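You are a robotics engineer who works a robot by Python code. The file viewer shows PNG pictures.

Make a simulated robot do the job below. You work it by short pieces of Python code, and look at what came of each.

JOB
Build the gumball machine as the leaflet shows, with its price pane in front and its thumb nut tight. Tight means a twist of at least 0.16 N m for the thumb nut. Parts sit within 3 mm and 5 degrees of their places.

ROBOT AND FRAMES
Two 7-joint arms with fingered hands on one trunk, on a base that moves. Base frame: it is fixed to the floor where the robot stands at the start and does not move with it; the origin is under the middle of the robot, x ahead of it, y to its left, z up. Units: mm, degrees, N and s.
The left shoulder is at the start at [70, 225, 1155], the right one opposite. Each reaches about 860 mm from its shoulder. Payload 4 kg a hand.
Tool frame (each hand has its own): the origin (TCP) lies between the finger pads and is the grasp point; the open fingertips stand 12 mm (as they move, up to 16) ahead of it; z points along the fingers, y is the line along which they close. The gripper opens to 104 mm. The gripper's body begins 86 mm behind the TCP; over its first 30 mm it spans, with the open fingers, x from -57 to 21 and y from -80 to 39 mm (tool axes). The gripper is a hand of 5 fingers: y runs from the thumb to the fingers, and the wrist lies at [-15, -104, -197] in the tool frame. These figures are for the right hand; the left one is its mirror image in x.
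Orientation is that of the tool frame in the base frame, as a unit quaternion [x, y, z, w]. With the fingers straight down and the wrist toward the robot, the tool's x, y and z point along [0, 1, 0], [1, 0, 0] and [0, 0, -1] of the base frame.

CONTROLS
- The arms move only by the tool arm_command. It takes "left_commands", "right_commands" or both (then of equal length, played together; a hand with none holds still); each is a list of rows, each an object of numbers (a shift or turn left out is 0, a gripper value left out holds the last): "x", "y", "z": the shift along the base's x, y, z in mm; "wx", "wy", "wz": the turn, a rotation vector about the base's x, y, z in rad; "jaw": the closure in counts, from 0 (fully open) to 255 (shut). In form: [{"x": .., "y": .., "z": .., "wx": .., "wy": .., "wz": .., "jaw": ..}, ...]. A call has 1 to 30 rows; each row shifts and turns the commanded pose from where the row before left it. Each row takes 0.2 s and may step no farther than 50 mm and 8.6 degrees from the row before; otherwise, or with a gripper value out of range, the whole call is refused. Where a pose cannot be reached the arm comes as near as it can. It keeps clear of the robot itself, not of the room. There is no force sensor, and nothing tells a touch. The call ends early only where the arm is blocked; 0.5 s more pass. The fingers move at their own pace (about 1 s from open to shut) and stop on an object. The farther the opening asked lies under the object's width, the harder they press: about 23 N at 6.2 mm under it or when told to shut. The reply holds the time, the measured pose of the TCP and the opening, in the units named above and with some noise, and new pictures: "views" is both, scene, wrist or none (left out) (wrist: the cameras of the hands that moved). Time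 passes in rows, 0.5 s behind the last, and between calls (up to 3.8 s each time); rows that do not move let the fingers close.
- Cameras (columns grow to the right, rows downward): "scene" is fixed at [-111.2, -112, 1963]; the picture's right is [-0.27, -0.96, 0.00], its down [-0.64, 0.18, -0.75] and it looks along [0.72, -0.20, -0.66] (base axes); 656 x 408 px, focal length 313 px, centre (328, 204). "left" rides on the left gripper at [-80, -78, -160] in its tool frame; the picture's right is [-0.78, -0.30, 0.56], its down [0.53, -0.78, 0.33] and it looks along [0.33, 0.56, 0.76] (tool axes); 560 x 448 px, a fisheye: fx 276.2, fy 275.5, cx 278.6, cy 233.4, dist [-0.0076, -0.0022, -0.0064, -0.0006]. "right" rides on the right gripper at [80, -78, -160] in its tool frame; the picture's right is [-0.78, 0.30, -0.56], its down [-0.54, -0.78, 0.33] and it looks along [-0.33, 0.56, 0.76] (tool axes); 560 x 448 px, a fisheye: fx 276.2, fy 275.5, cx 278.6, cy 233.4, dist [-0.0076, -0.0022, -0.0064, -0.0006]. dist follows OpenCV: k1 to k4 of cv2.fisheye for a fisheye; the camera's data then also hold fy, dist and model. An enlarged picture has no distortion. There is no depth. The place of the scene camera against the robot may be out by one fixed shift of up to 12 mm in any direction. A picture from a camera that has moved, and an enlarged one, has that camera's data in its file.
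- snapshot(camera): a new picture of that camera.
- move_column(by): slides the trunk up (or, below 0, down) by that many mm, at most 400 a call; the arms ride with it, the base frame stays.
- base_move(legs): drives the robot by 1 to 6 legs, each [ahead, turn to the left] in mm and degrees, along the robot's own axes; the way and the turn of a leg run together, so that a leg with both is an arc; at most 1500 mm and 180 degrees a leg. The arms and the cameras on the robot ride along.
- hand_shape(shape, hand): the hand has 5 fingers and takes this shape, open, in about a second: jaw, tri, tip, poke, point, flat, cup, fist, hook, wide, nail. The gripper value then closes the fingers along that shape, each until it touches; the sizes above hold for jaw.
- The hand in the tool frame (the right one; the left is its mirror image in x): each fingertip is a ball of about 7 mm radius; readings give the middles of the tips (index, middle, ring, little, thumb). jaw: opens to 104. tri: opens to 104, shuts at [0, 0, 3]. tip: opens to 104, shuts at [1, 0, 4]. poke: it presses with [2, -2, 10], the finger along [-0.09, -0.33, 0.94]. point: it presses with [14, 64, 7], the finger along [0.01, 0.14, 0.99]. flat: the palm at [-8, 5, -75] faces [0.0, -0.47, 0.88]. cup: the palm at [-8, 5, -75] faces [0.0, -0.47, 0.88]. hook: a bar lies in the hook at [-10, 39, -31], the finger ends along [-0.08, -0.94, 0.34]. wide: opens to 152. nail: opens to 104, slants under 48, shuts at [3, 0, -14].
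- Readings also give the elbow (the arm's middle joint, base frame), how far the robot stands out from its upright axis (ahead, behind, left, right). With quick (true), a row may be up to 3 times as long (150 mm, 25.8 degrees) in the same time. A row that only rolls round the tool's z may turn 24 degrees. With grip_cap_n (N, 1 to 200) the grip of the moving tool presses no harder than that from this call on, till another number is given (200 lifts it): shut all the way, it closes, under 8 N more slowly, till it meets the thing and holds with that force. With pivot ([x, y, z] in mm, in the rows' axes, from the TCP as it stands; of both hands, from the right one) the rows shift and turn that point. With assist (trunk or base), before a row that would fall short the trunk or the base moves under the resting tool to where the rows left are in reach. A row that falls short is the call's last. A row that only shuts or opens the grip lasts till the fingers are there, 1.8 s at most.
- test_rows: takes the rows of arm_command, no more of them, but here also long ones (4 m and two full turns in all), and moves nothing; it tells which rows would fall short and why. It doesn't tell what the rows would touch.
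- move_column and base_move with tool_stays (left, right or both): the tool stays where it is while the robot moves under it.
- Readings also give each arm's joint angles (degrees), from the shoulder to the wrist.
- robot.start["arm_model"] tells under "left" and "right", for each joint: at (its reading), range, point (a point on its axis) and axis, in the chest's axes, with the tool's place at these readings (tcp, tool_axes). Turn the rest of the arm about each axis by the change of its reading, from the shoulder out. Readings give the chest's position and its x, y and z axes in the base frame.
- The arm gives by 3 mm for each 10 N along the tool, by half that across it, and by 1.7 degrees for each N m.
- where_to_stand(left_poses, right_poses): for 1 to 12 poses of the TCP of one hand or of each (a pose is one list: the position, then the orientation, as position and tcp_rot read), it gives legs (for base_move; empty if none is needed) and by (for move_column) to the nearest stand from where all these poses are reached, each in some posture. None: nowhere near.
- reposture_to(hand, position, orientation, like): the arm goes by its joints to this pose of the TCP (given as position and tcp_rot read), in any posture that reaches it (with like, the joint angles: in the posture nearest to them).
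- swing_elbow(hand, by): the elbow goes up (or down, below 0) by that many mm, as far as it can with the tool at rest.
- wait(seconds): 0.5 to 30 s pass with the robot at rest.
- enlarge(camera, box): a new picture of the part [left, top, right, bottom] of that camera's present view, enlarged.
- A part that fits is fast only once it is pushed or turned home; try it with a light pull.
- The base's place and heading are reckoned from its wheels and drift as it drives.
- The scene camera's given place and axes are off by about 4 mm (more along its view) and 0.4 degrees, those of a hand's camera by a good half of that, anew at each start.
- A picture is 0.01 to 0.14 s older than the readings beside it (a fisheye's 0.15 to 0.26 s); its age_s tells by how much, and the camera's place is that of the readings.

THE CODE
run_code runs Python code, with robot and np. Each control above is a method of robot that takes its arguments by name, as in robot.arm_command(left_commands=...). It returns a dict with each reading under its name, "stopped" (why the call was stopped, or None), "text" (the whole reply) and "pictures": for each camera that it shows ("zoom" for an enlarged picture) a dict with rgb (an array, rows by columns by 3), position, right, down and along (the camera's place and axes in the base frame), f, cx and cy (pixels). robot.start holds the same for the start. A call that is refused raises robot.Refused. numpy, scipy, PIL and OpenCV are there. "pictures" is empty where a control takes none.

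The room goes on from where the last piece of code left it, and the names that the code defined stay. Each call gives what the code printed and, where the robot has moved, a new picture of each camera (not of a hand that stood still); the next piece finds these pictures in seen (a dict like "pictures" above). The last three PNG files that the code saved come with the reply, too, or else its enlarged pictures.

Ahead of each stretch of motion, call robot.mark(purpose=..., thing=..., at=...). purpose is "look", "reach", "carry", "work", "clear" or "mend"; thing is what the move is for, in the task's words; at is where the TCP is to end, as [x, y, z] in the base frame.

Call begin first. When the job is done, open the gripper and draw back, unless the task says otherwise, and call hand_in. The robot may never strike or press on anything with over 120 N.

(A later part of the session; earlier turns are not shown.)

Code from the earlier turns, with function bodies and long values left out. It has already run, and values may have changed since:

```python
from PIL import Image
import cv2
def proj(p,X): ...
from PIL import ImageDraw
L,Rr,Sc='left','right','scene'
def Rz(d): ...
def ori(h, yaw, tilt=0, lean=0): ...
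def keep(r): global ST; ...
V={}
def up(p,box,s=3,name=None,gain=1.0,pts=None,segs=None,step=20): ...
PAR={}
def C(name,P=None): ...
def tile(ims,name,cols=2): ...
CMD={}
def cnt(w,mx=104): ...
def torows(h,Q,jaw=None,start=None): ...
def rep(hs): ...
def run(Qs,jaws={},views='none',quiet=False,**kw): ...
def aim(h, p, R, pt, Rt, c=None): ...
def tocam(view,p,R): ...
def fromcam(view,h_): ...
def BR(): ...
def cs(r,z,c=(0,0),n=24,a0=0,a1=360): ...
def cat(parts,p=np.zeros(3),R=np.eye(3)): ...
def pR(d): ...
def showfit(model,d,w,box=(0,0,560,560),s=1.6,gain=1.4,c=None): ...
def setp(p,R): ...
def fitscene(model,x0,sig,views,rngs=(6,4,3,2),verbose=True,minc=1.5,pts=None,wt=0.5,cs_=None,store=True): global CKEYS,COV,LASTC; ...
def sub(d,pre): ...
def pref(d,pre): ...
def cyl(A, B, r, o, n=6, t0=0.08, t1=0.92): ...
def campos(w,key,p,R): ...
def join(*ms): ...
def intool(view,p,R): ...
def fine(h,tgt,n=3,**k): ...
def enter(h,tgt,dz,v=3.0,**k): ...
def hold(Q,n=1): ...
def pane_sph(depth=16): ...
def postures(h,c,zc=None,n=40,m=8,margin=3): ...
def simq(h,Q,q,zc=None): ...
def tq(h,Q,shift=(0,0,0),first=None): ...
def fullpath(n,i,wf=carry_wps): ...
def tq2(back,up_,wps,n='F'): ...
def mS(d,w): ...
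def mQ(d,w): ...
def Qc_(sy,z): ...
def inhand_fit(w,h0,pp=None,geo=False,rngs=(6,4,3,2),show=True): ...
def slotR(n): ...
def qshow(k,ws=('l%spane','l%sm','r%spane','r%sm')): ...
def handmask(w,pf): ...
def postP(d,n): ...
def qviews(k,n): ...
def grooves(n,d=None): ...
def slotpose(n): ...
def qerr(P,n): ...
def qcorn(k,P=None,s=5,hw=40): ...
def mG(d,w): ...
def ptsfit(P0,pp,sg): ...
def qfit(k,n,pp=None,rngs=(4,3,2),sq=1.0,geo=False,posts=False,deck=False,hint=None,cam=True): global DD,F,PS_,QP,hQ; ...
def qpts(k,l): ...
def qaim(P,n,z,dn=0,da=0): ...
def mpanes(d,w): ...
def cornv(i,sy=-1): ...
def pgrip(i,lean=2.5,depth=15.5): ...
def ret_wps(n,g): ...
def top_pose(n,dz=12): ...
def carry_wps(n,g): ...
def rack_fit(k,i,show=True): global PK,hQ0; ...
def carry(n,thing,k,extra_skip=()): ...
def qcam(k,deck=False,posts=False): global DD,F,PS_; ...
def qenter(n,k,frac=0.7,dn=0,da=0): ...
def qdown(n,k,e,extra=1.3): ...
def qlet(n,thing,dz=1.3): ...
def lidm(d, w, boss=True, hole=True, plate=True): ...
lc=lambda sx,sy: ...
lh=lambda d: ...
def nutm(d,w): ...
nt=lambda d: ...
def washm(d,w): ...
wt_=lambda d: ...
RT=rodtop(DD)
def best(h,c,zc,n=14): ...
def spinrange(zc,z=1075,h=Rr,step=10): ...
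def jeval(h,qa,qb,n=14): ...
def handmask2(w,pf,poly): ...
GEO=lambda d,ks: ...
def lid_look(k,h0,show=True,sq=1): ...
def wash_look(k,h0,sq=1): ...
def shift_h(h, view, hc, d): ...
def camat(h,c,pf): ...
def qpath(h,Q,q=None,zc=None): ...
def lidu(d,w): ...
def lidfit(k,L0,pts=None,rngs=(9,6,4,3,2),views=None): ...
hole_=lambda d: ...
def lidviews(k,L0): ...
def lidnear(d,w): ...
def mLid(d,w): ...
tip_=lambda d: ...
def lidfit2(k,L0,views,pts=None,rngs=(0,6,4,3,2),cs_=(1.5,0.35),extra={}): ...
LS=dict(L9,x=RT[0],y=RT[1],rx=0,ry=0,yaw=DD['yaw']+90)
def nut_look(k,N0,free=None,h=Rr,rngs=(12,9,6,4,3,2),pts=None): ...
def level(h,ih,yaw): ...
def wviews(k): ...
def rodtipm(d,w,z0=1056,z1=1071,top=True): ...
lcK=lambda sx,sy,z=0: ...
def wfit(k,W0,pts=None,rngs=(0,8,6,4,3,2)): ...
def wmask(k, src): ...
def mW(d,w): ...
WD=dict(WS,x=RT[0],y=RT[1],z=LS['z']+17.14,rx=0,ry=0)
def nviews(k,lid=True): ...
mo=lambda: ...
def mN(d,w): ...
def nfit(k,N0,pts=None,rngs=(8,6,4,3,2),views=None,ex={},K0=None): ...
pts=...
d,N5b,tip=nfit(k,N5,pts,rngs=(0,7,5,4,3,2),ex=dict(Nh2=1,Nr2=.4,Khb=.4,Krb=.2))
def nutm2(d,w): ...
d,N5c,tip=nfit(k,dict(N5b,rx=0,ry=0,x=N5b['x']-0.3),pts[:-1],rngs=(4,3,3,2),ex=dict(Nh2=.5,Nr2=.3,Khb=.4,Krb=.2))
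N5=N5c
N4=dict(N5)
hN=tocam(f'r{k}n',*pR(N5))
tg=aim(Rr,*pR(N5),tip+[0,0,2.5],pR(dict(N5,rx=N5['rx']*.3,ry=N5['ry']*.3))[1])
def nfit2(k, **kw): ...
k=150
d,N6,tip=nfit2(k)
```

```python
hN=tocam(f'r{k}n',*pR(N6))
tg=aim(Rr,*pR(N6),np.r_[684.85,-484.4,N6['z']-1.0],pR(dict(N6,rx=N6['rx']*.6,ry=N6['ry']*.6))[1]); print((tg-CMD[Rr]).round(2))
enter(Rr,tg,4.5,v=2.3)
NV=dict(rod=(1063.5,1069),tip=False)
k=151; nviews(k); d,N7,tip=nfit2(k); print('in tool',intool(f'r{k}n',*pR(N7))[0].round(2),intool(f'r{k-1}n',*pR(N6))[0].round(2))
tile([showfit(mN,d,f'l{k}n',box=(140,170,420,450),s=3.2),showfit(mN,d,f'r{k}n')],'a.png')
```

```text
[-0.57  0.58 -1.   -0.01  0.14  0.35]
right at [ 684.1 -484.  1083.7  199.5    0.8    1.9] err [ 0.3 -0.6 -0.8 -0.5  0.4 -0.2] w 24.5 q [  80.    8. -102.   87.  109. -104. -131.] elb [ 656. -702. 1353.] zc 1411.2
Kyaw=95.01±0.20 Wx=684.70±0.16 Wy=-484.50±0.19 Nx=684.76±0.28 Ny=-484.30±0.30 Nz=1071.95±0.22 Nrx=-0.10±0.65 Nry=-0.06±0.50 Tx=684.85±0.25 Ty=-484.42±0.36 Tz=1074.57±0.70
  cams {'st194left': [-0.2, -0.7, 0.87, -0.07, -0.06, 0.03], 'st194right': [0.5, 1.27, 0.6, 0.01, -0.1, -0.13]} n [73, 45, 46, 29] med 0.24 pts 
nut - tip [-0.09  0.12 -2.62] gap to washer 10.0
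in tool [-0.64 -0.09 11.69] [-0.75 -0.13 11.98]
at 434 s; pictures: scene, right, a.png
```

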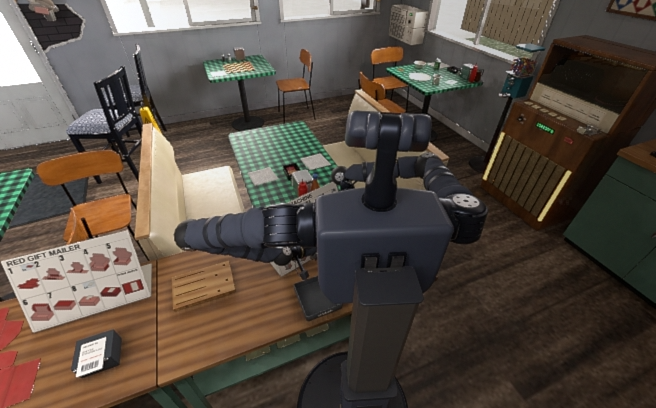

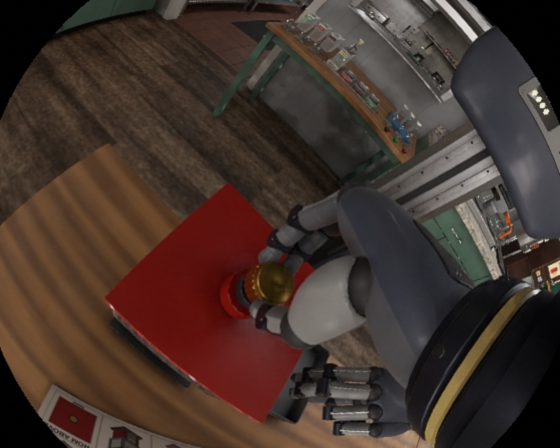

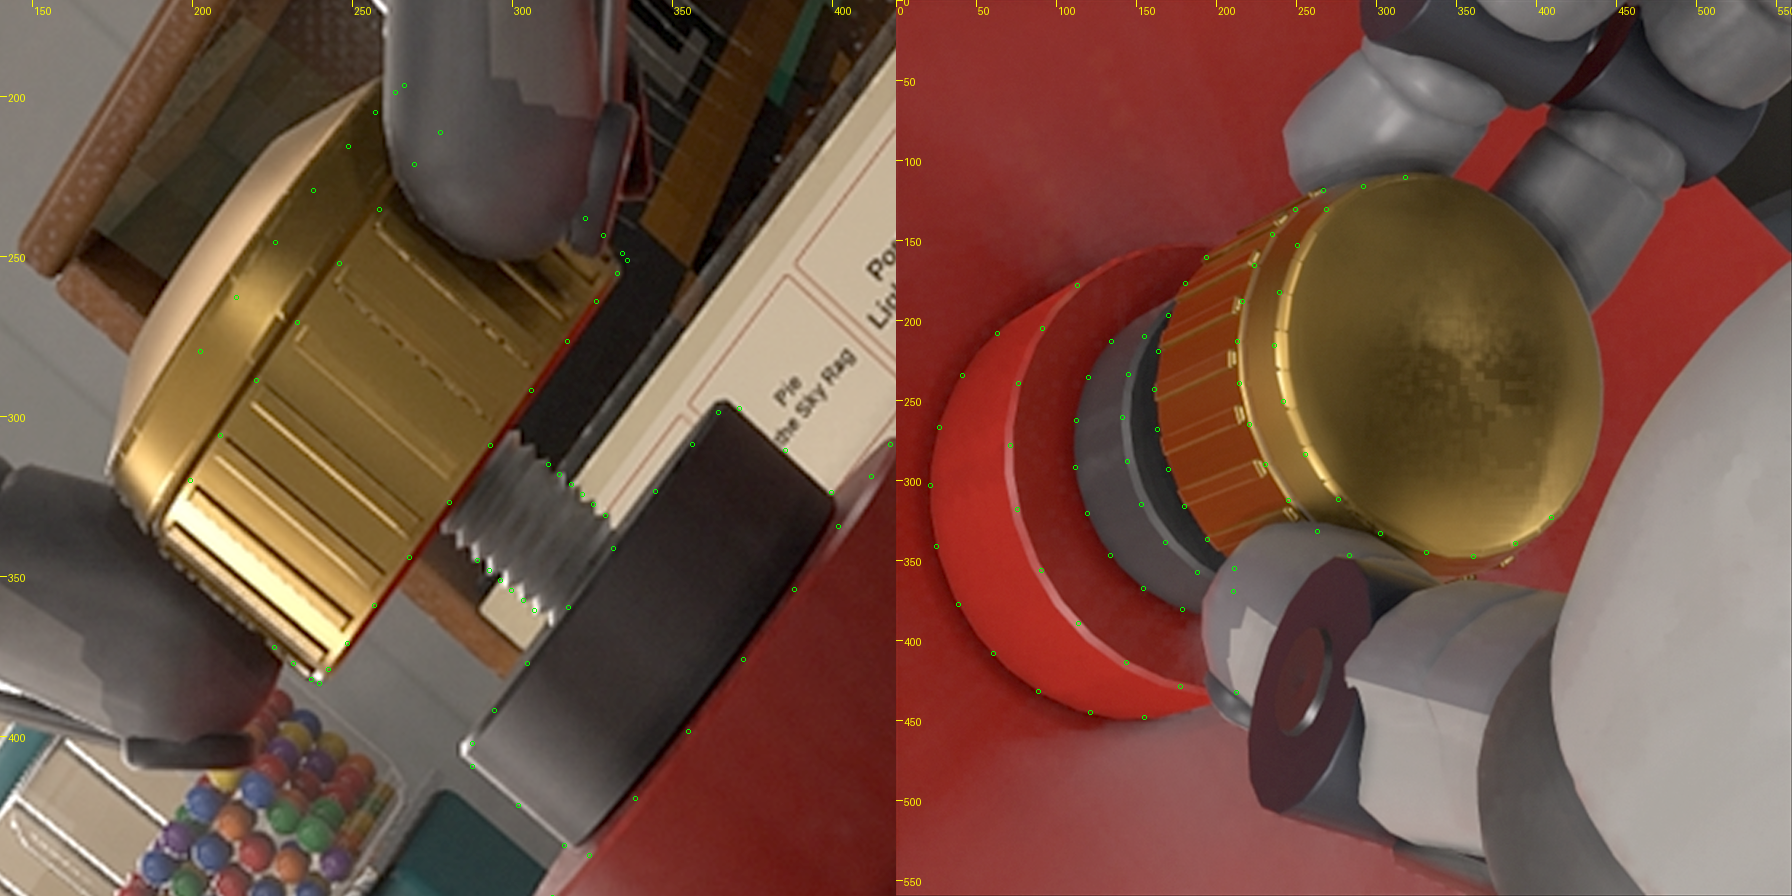

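```python
hN=tocam(f'r{k}n',*pR(N7))
fine(Rr,CMD[Rr]+[0,0,-4,0,0,0],n=2)
NV=dict(rod=(1063,1066),tip=False)
k=152; nviews(k); d,N8,tip=nfit2(k,rngs=(7,5,4,3,2)); print('in tool',intool(f'r{k}n',*pR(N8))[0].round(2))
tile([showfit(mN,d,f'l{k}n',box=(140,170,420,450),s=3.2),showfit(mN,d,f'r{k}n')],'a.png')
```

```text
right at [ 684.1 -484.2 1080.8  199.5    0.8    1.9] err [ 0.3 -0.8  0.3 -0.5  0.4 -0.2] w 24.8 q [  80.    8. -102.   87.  109. -103. -131.] elb [ 654. -703. 1345.] zc 1411.3
Kyaw=95.01±0.20 Wx=684.72±0.15 Wy=-484.46±0.18 Nx=684.41±0.25 Ny=-484.07±0.27 Nz=1069.58±0.21 Nrx=-0.79±0.61 Nry=0.46±0.50 Tx=684.94±0.26 Ty=-484.37±0.36 Tz=1074.57±0.70
  cams {'st195left': [-0.55, -0.78, 0.96, -0.04, -0.06, 0.03], 'st195right': [0.53, -1.52, -0.69, -0.25, 0.04, -0.12]} n [64, 44, 52, 26] med 0.22 pts 
nut - tip [-0.53  0.29 -4.99] gap to washer 7.63
in tool [-0.79  0.37 11.98]
at 435 s; pictures: scene, right, a.png
```

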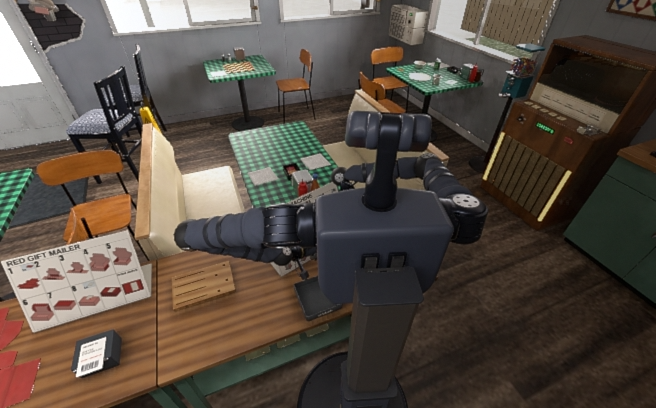

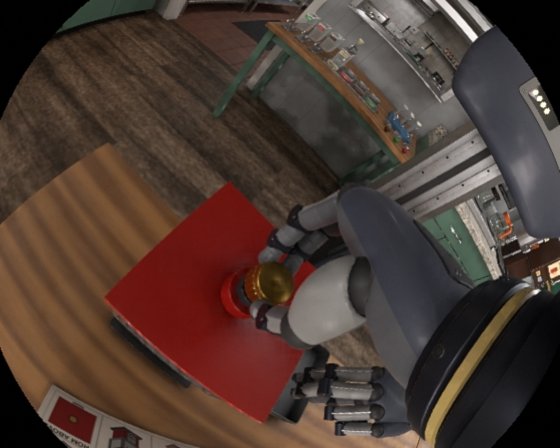

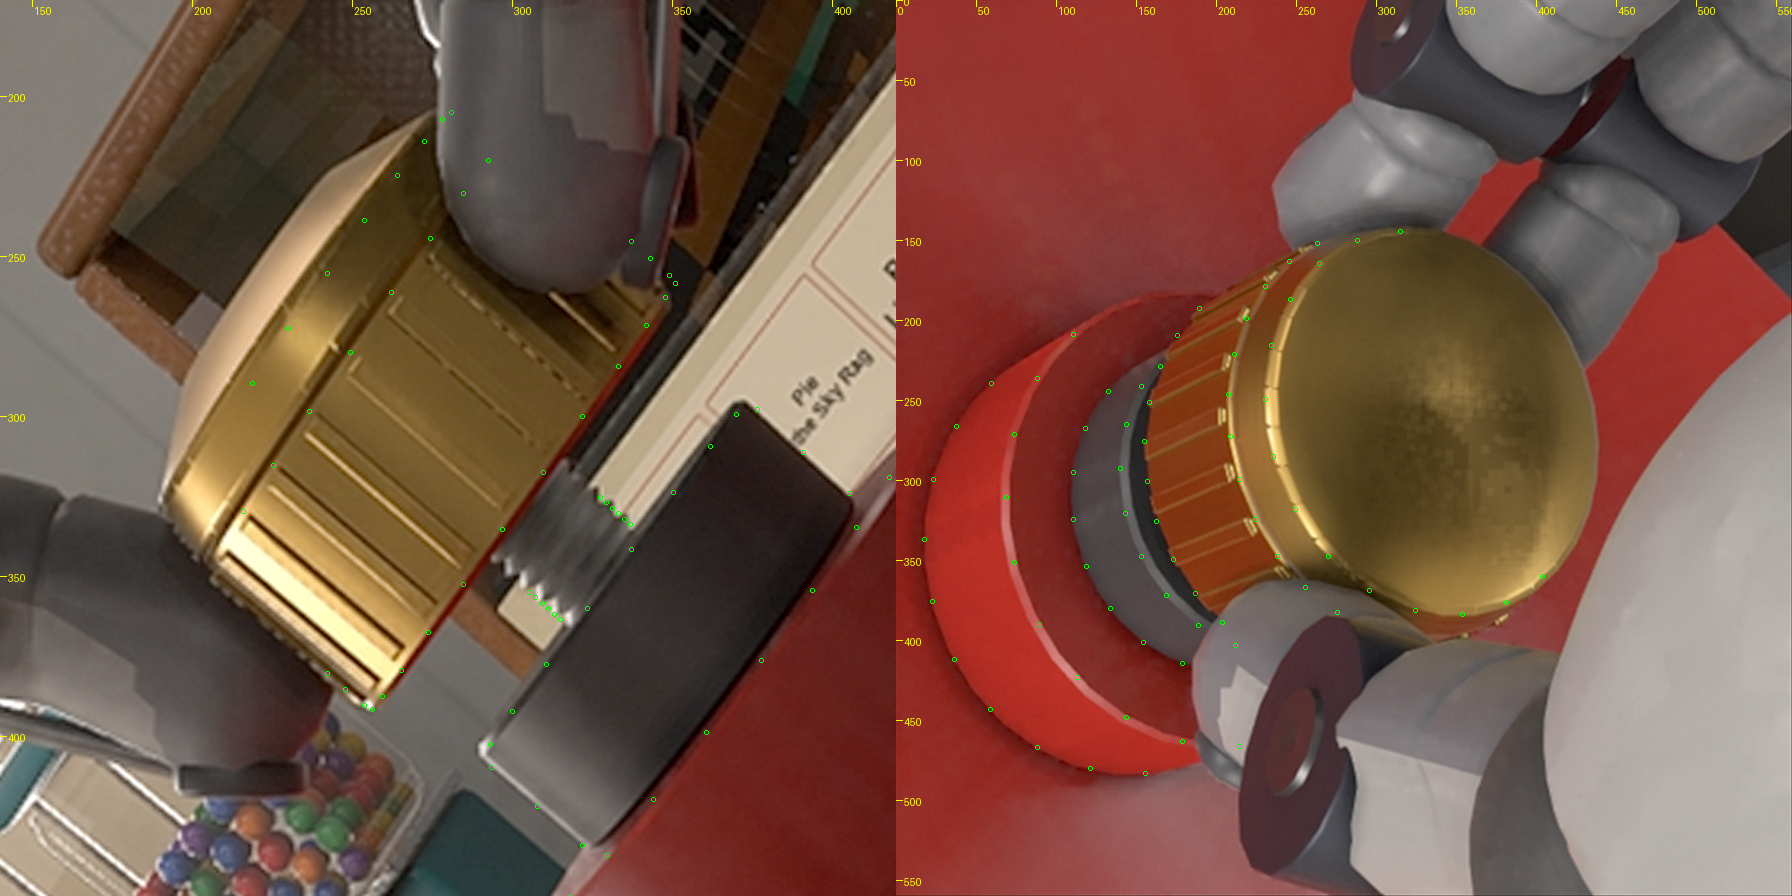

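```python
PITCH=1.5
c0=CMD[Rr].copy(); R0=ori(Rr,*c0[3:]); ax0=c0[:3]+R0@[-0.7,0.1,11.8]; print('axis in CMD frame',ax0.round(2))
def turnpose(a,c0=c0,ax0=ax0,axe=np.array([683.6,-483.0])):
    # a: clockwise degrees
    f=min(a/130,1); ax=np.r_[ax0[:2]*(1-f)+axe*f,ax0[2]-PITCH*a/360]; return np.r_[ax+Rz(-a)@(c0[:3]-ax0),c0[3]-a,c0[4:]]
def ramp(T,vmax,v0=None):
    v0=v0 or vmax/2; n=int(np.ceil((T-2*v0)/vmax)); s=np.r_[v0,[(T-2*v0)/n]*n,v0]; return np.cumsum(s)
A=ramp(120,8.4,4); Q=np.array([turnpose(a) for a in A]); print(len(Q),tq(Rr,Q))
robot.mark(purpose='work',thing='thumb nut',at=[float(RT[0]),float(RT[1]),1074.0])
run({Rr:hold(Q,1)})
print(ST['right_fingertips'])
NV=dict(rod=(1063,1066),tip=False)
k=153; nviews(k); d,N9,tip=nfit2(k,rngs=(7,5,4,3,2)); print('in tool',intool(f'r{k}n',*pR(N9))[0].round(2))
tile([showfit(mN,d,f'l{k}n',box=(140,170,420,450),s=3.2),showfit(mN,d,f'r{k}n')],'a.png')
```

```text
axis in CMD frame [ 683.04 -483.02 1068.73]
16 ok
right at [ 683.6 -484.3 1080.8   79.5    0.7    2.2] err [ 0.7 -0.9  0.8 -0.4  0.2  0.1] w 22.9 q [  77.   42. -101.  118.   86.  -40.  -22.] elb [ 539. -866. 1351.] zc 1412.7
[[9.5, 17.0, 3.6], [-8.8, 18.8, 4.1], [-25.7, -4.4, -64.9], [-36.7, -5.7, -71.7], [0.2, -20.3, 2.9]]
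Kyaw=94.95±0.22 Wx=684.50±0.19 Wy=-484.24±0.24 Nx=685.05±0.20 Ny=-484.98±0.35 Nz=1068.55±0.23 Nrx=-2.47±0.83 Nry=-0.67±0.67 Tx=684.90±0.26 Ty=-484.39±0.36 Tz=1074.57±0.70
  cams {'st196left': [-0.58, -0.77, 0.54, -0.08, -0.09, 0.02], 'st196right': [0.7, 0.58, 1.24, 0.08, -0.12, 0.2]} n [56, 43, 38, 13] med 0.27 pts 
nut - tip [ 0.15 -0.59 -6.02] gap to washer 6.6
in tool [-0.69 -1.38 10.95]
at 438 s; pictures: scene, right, a.png
```

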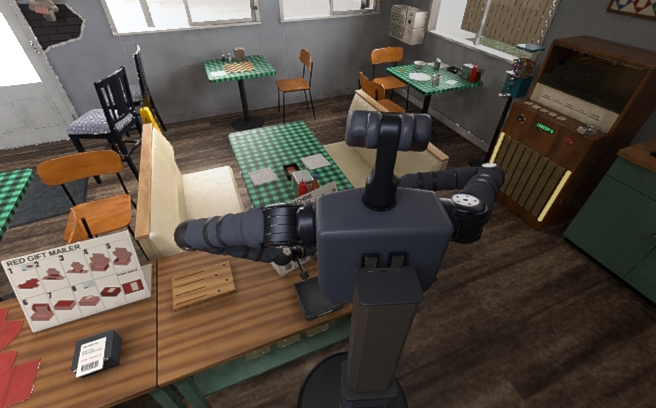

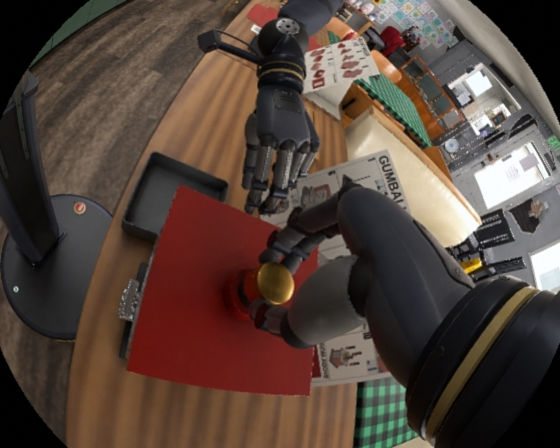

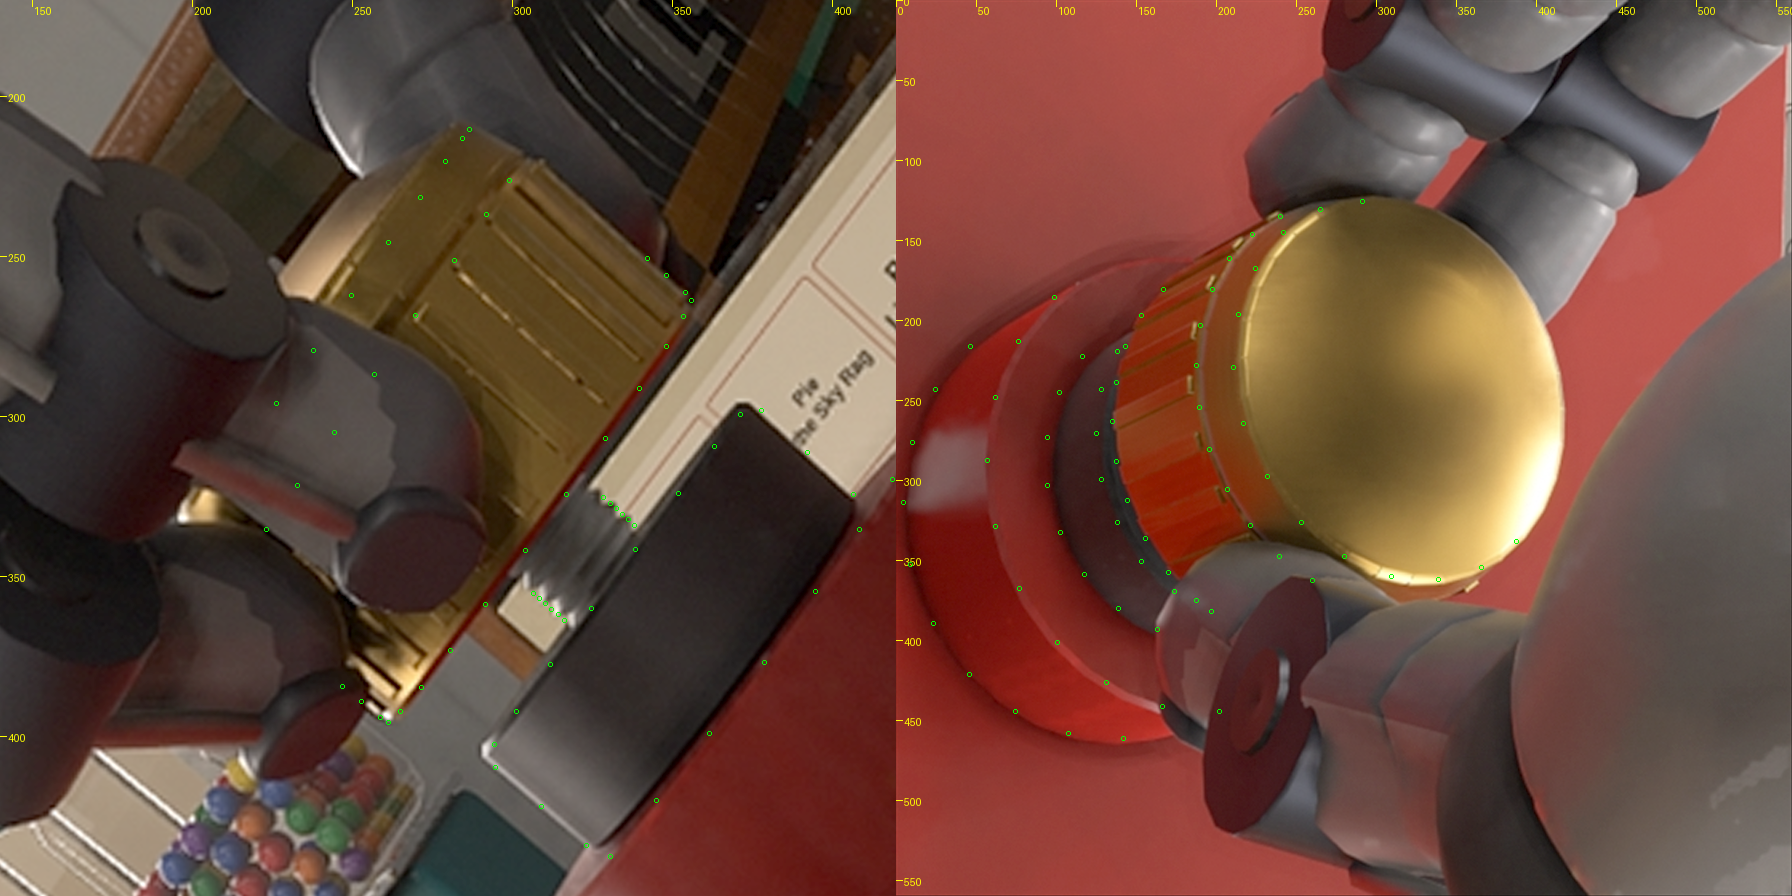

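```python
def mGap(d,w):
    Ld=sub(d,'K'); Wd=sub(d,'W'); Nd=sub(d,'N')
    if w.endswith('lid'): return lidm(Ld,w,boss=False,hole=False)
    pw,Rw=pR(Wd); o,o0=campos(w,'wash',pw,Rw); az=np.degrees(np.arctan2(o0[1],o0[0])); pk,Rk=pR(Ld); ok,ok0=campos(w,'lid',pk,Rk); ak=np.degrees(np.arctan2(ok0[1],ok0[0]))
    p,R=pR(Nd); on,on0=campos(w,'nut',p,R); an=np.degrees(np.arctan2(on0[1],on0[0]))
    return join(cat([cs(Ld['rb'],0,n=10,a0=ak-70,a1=ak+70),cs(Ld['rb'],Ld['hb'],n=10,a0=ak-70,a1=ak+70)]+cyl((0,0,0),(0,0,Ld['hb']),Ld['rb'],ok,4),pk,Rk),
      cat(cyl((0,0,0),(0,0,Wd['t']),Wd['r'],o,3)+[cs(Wd['r'],Wd['t'],n=8,a0=az+110,a1=az+250)],pw,Rw), cat([cs(Nd['r']-.6,0,n=16,a0=an-70,a1=an+70)],p,R))
def gapfit(k,z0,rngs=(6,4,3,2)):
    x0={**pref(LS,'K'),**pref(WD,'W'),**pref(dict(N4,x=684.8,y=-484.4,z=z0,rx=0,ry=0,yaw=0),'N')}
    d=fitscene(mGap,x0,GEO(x0,dict(Nz=2,Nrx=2,Nry=2,Wx=.4,Wy=.4,Kyaw=.5)),[f'l{k}n',f'l{k}lid'],rngs=rngs,cs_=(1,0.3),store=True,verbose=False)
    print(k,'gap',round(d['Nz']-d['Wz']-d['Wt'],2),'tilt',round(d['Nrx'],1),round(d['Nry'],1),'lid yaw',round(d['Kyaw']-90,2)); return d
for kk,z0 in((151,1072),(152,1069.5),(153,1068.4)): d=gapfit(kk,z0)
A=120+ramp(110,8.4,4); Q=np.array([turnpose(a) for a in A]); print(len(Q),tq(Rr,Q)); print(qpath(Rr,Q)[::2].round(0))
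print(ST["right joints allow a turn about the tool's z of"])
def upright(w,d=None,half=(36,30),s=12,cz=1068,gain=1.4):
    # the side view turned upright, in mm about the rod
    c=C(w); o=c['position']; v=np.r_[RT[:2]-o[:2],0]; v/=np.linalg.norm(v); e=np.array([v[1],-v[0],0])
    xs=np.arange(-half[0],half[0],1/s); zs=np.arange(half[1],-half[1],-1/s); X=np.r_[RT[:2],cz]+xs[None,:,None]*e+zs[:,None,None]*np.array([0,0,1.])
    U=proj(c,X).astype(np.float32); im=cv2.remap(V[w]['rgb'],U[...,0],U[...,1],cv2.INTER_CUBIC); I=Image.fromarray((255*(im/255)**(1/gain)).astype(np.uint8)); dr=ImageDraw.Draw(I,'RGBA')
    for z in range(int(cz-half[1])+1,int(cz+half[1])):
        y=(half[1]-(z-cz))*s; dr.line([(0,y),(14 if z%5==0 else 6,y)],fill=(255,255,0))
        if z%5==0: dr.text((16,y-5),str(z),fill=(255,255,0))
    return I
tile([upright(f'l{kk}n',half=(30,22),s=14) for kk in(149,151,152,153)],'a.png')
```

```text
151 gap 9.94 tilt 0.1 -0.6 lid yaw 5.02
152 gap 7.38 tilt -0.1 -0.1 lid yaw 5.05
153 gap 5.94 tilt 0.1 -0.9 lid yaw 5.01
15 ok
[[  76.   43. -102.  120.   80.  -39.  -14.    0.    0.]
 [  73.   45. -100.  126.   57.  -41.   16.    0.    0.]
 [  66.   44.  -95.  130.   39.  -52.   40.    0.    0.]
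 [  60.   41.  -92.  134.   27.  -66.   58.    0.    0.]
 [  56.   36.  -90.  135.   20.  -82.   72.    0.    0.]
 [  53.   30.  -89.  134.   15.  -97.   85.    0.    0.]
 [  50.   23.  -87.  131.   13. -111.   95.    0.    0.]
 [  64.   18.  -99.  128.   27. -115.  120.    0.    0.]]
[150.0, -180.0]
at 438 s; pictures: scene, a.png
```

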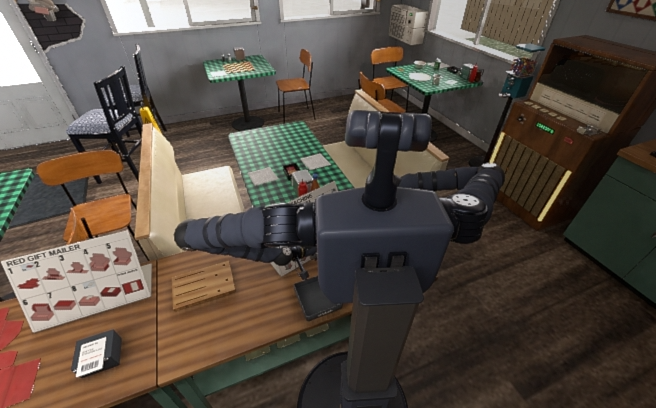

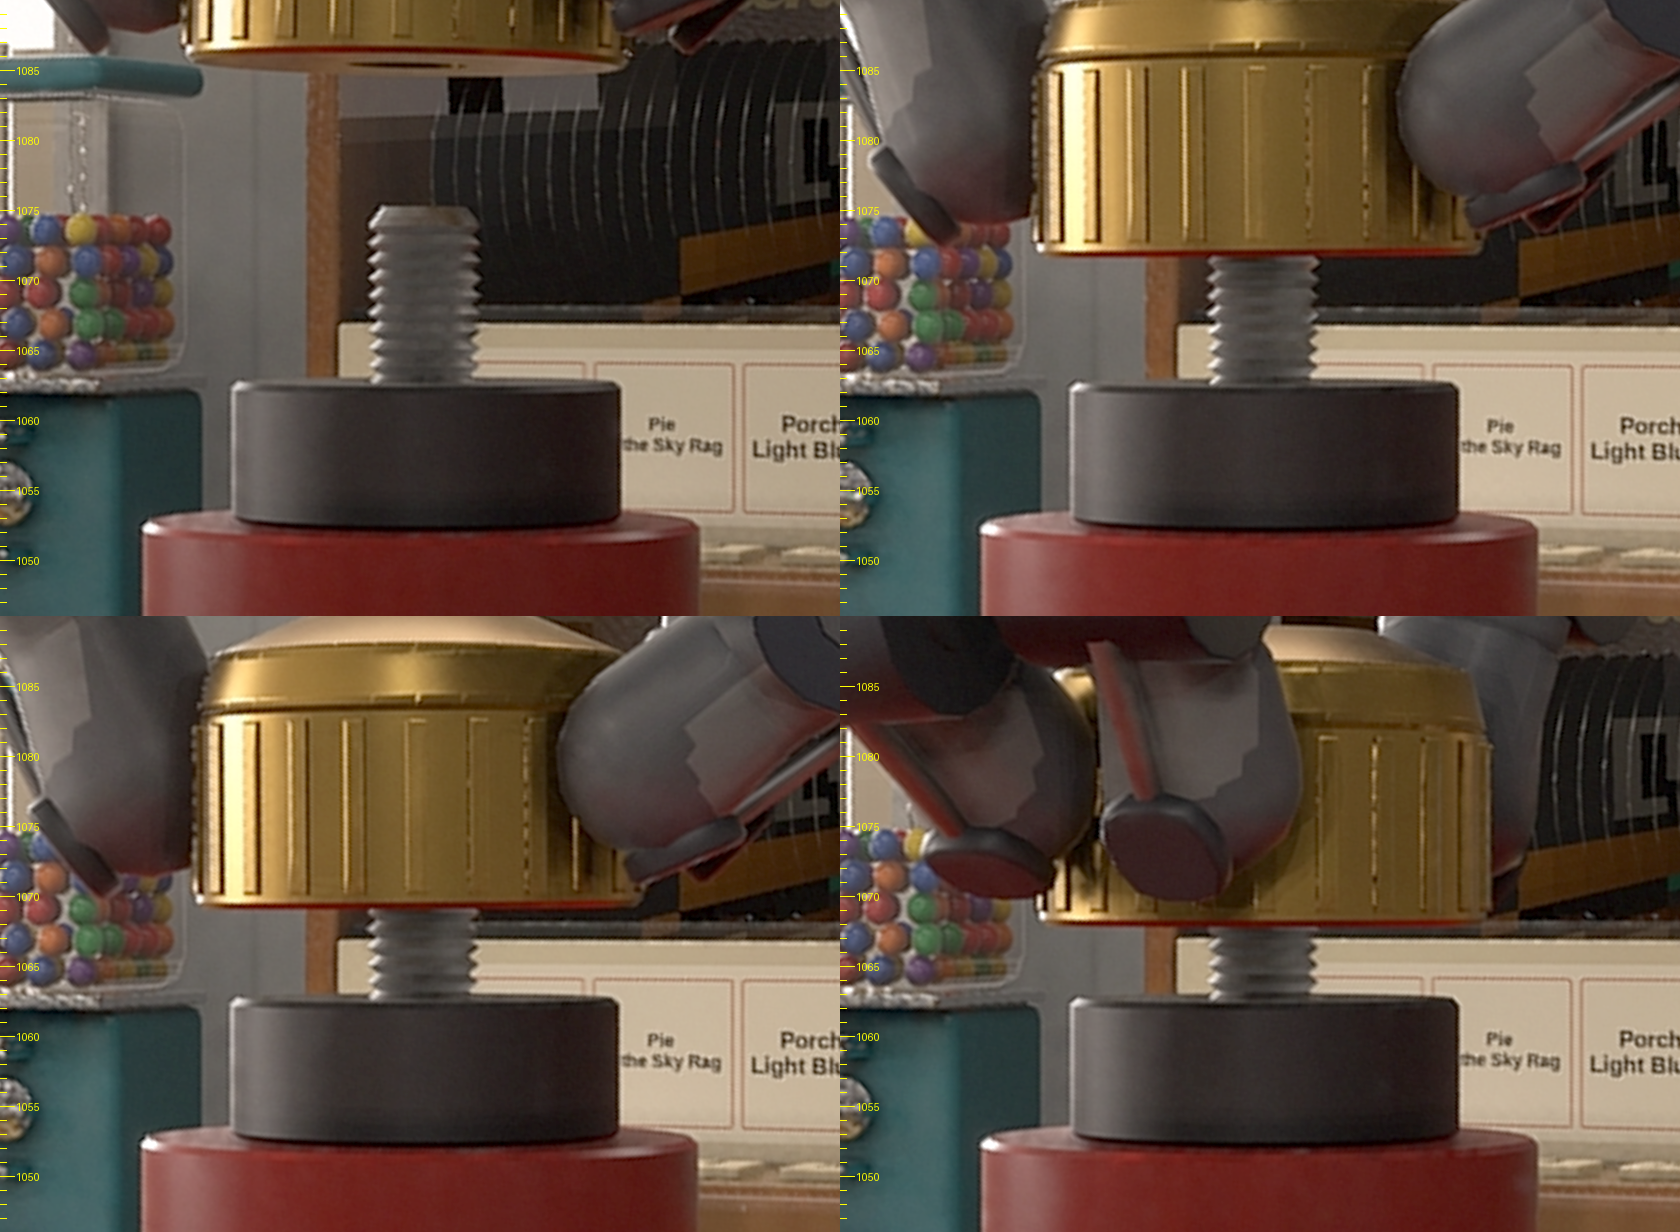

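```python
A=ramp(100,8.4,4); Q=np.array([turnpose(120+a)-[0,0,2.5*a/360,0,0,0] for a in A]); print(len(Q),tq(Rr,Q))
run({Rr:hold(Q,1)})
print(ST['right_fingertips'])
k=154; nviews(k); d=gapfit(k,1066.9)
tile([upright(f'l{k}n',half=(30,22),s=14),up(V[f'r{k}n'],(0,0,560,560),1.1,gain=1.3,step=0)],'a.png')
```

```text
13 ok
right at [ 684.1 -483.8 1080.3  -20.6    0.8    2.5] err [ 0.8 -1.6  1.4 -0.6  0.3  0.3] w 22.8 q [  49.   22.  -86.  130.   12. -113.   96.] elb [ 552. -762. 1208.] zc 1412.6
[[8.1, 15.9, 4.3], [-8.8, 18.8, 4.1], [-25.7, -4.4, -64.9], [-36.7, -5.7, -71.7], [0.2, -20.3, 2.9]]
154 gap 5.73 tilt 0.2 -0.6 lid yaw 5.02
at 441 s; pictures: scene, right, a.png
```

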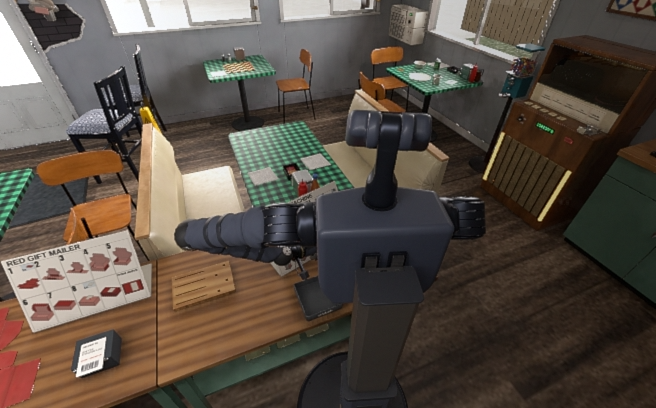

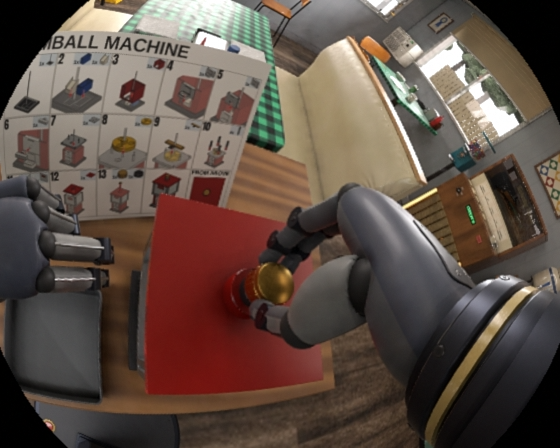

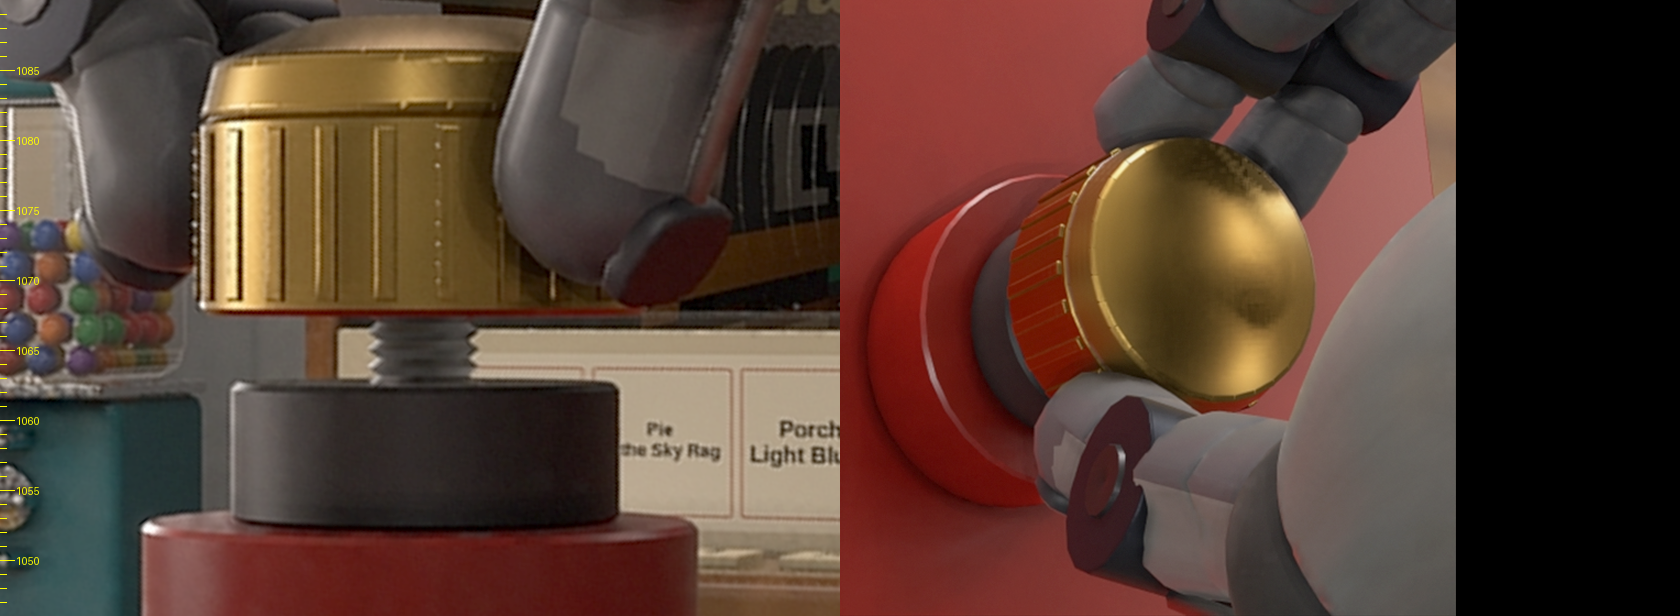

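```python
def axfit(k,zb,show=False):
    # boss, washer and nut as one stack in the right camera alone
    w=f'r{k}n'
    def m(d,w):
        p=np.array([d['x'],d['y'],d['z']]); o,o0=campos(w,'stack',p,np.eye(3)); az=np.degrees(np.arctan2(o0[1],o0[0])); zn=zb-LS['z']
        return cat([cs(19.7,0,n=12,a0=az-70,a1=az+55),cs(19.7,17.2,n=12,a0=az-70,a1=az+55),cs(16.24,zn,n=10,a0=az-70,a1=az+30),cs(14.8,zn+16.5,n=14,a0=az-105,a1=az+105),cs(15.9,zn+12.85,n=12,a0=az-85,a1=az+40)],p)
    for i in range(6):
        key=f"st{V[w]['st']}right.{i}"
        if key in PAR: PAR[key][0]=0
    x0=dict(x=684.8,y=-484.4,z=LS['z']); best=None
    d=fitscene(m,x0,dict(x=2,y=2,z=1.5),[w],rngs=(22,16,12,8,5,3,2),cs_=(.01,.01),store=False,verbose=False)
    ih=intool(w,np.array([d['x'],d['y'],d['z']+zb-LS['z']]),np.eye(3))[0]; print(k,{a:round(b,2) for a,b in d.items()},'nut bottom in tool',ih.round(2))
    return ih,showfit(m,d,w,s=1.1)
ims=[]
for kk,zb in((152,1069.3),(153,1068.0),(154,1067.55)):
    ih,I=axfit(kk,zb); ims.append(I)
tile(ims,'a.png',3)
print(CMD[Rr], CMD[Rr][:3]+ori(Rr,*CMD[Rr][3:])@ih)
```

```text
152 {'x': 687.03, 'y': -482.78, 'z': 1036.59} nut bottom in tool [ 0.09 -0.84  9.9 ]
153 {'x': 683.06, 'y': -484.52, 'z': 1036.85} nut bottom in tool [-0.49 -0.92 10.93]
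154 {'x': 685.6, 'y': -484.71, 'z': 1035.88} nut bottom in tool [-1.52  0.02 12.65]
[ 683.3  -482.24 1078.91  -20.03    0.44    2.14] [ 683.27 -483.74 1066.25]
at 441 s; pictures: a.png
```

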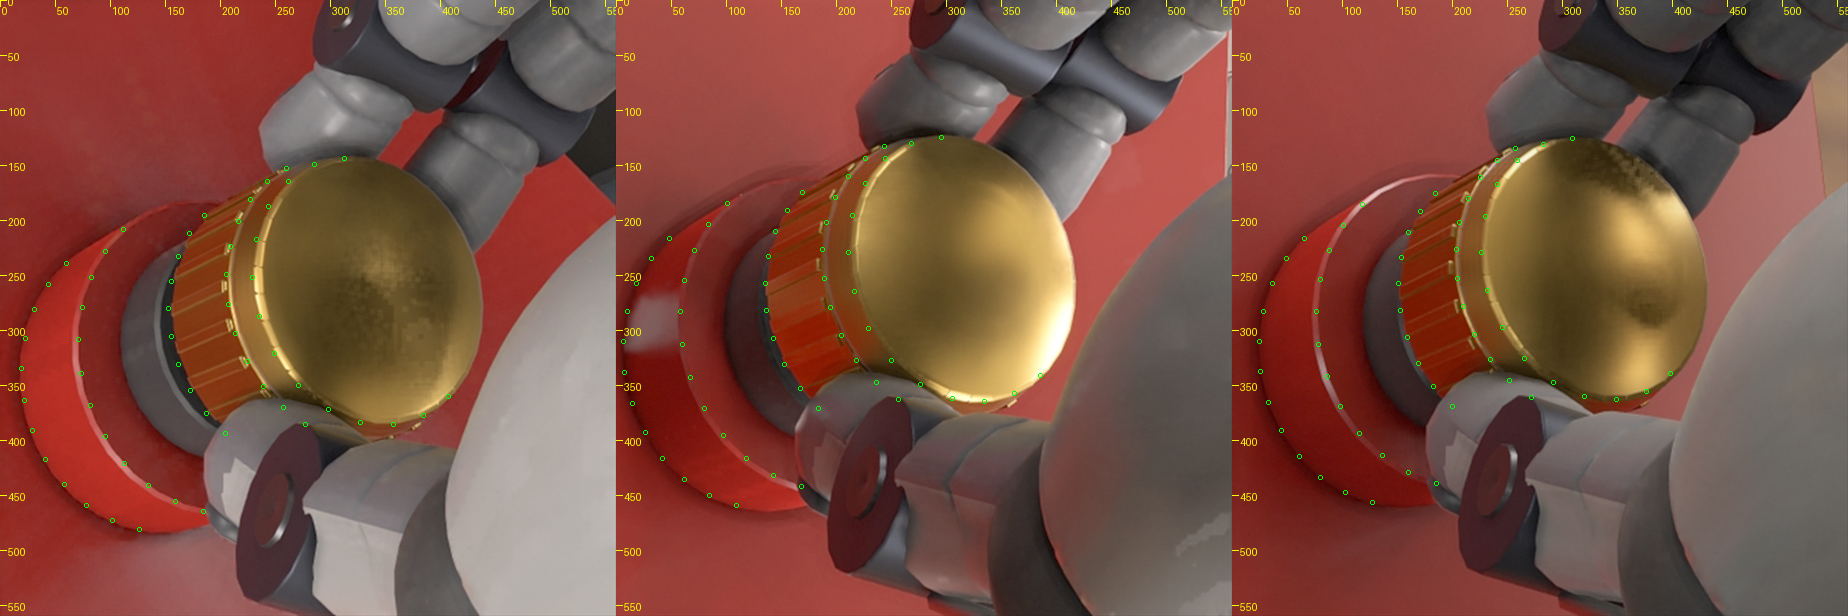

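```python
AX=np.array([683.4,-483.1])
def rollQ(y0,y1,z0,z1,vmax=22,v0=8):
    s=np.sign(y1-y0); A=ramp(abs(y1-y0),vmax,v0); z=np.r_[[(z0+z1)/2]*(len(A)-1),z1]
    return np.array([[*AX,zz,y0+s*a,0,0] for a,zz in zip(A,z)])
def jawrow(j): return [{'jaw':float(j)}]
zb=1067.55; zg=lambda zb:zb+11.6
Q=rollQ(CMD[Rr][3],215,zg(zb),zg(zb),v0=7.5); print(Q[:,3].round(1),tq(Rr,Q))
rows=jawrow(cnt(44,102))+torows(Rr,hold(Q,1))
r=keep(robot.arm_command(right_commands=rows,views='none')); print(r['stopped']); CMD[Rr]=Q[-1].copy(); rep([Rr])
k=155; nviews(k); d=gapfit(k,1067.5); ih,I=axfit(k,zb)
tile([upright(f'l{k}n',half=(36,22),s=12),I],'a.png')
```

```text
[-12.5   7.5  27.5  47.5  67.5  87.5 107.5 127.5 147.5 167.5 187.5 207.5 215. ] ok
None
right at [ 686.4 -484.5 1078.7  214.7    0.3    0.1] err [ 3.  -1.4 -0.4 -0.3  0.3  0.1] w 44.2 q [  83.    6. -105.   90.  105. -104. -141.] elb [ 662. -692. 1363.] zc 1411.4
155 gap 5.93 tilt -0.1 0.0 lid yaw 5.04
155 {'x': 686.86, 'y': -483.44, 'z': 1036.52} nut bottom in tool [-0.11 -0.32  9.96]
at 446 s; pictures: scene, right, a.png
```

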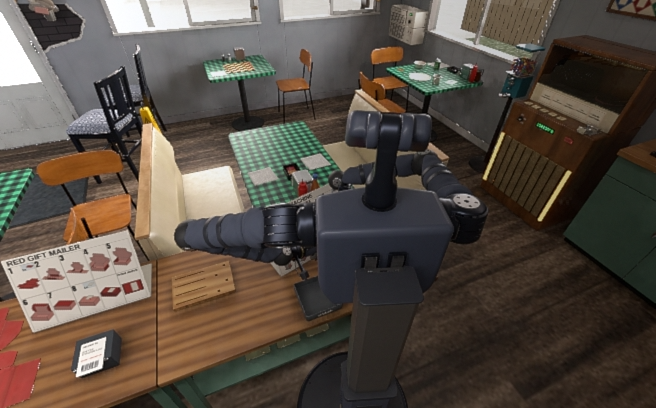

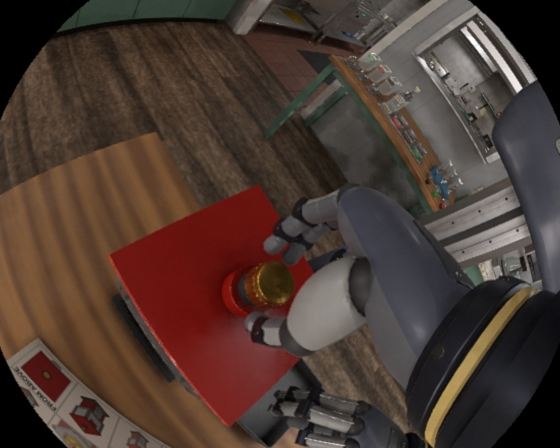

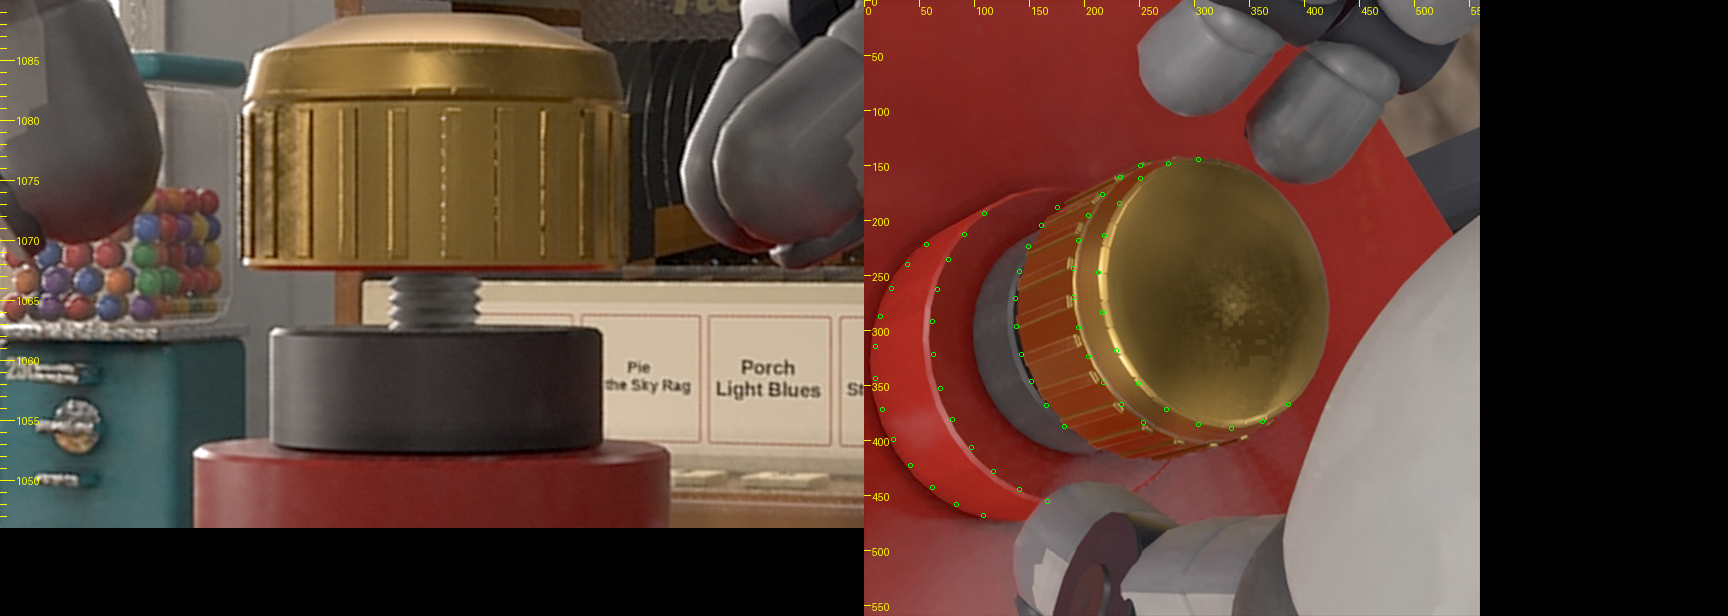

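```python
def stroke(zb,y1=-20,cap=10,vmax=20):
    y0=CMD[Rr][3]; dz=PITCH*(y0-y1)/360; Q=rollQ(y0,y1,zg(zb)-0.3,zg(zb)-0.3-dz,vmax=vmax,v0=7.5)
    assert tq(Rr,Q)=='ok'
    r=keep(robot.arm_command(right_commands=jawrow(255)+torows(Rr,Q),views='none',grip_cap_n=cap)); CMD[Rr]=Q[-1].copy(); rep([Rr])
    if r['stopped']: print(r['stopped']); raise RuntimeError
    return zb-dz
def back(zb,y1=215,vmax=22):
    Q=rollQ(CMD[Rr][3],y1,zg(zb),zg(zb),vmax=vmax,v0=7.5); assert tq(Rr,Q)=='ok'
    r=keep(robot.arm_command(right_commands=jawrow(cnt(43,102))+torows(Rr,Q),views='none')); CMD[Rr]=Q[-1].copy(); rep([Rr])
    if r['stopped']: print(r['stopped']); raise RuntimeError
zb=stroke(zb); print(zb,ST['right_fingertips'])
k=156; nviews(k); d=gapfit(k,zb); ih,I=axfit(k,zb)
tile([upright(f'l{k}n',half=(36,22),s=12),I],'a.png')
```

```text
right at [ 686.3 -484.7 1078.2  -20.4    0.8    0. ] err [ 2.9 -1.6  0.3 -0.4  0.8  0. ] w 21.3 q [  54.   23.  -88.  130.   19. -110.  101.] elb [ 563. -769. 1229.] zc 1411.6
1066.5708333333332 [[10.5, 17.0, 5.4], [-9.0, 18.2, 3.4], [-25.2, -4.5, -65.1], [-36.6, -6.0, -71.6], [-1.2, -21.0, 3.7]]
156 gap 4.84 tilt 0.5 -1.2 lid yaw 5.09
156 {'x': 685.49, 'y': -484.08, 'z': 1036.27} nut bottom in tool [-0.38 -0.36 11.04]
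at 450 s; pictures: scene, right, a.png
```

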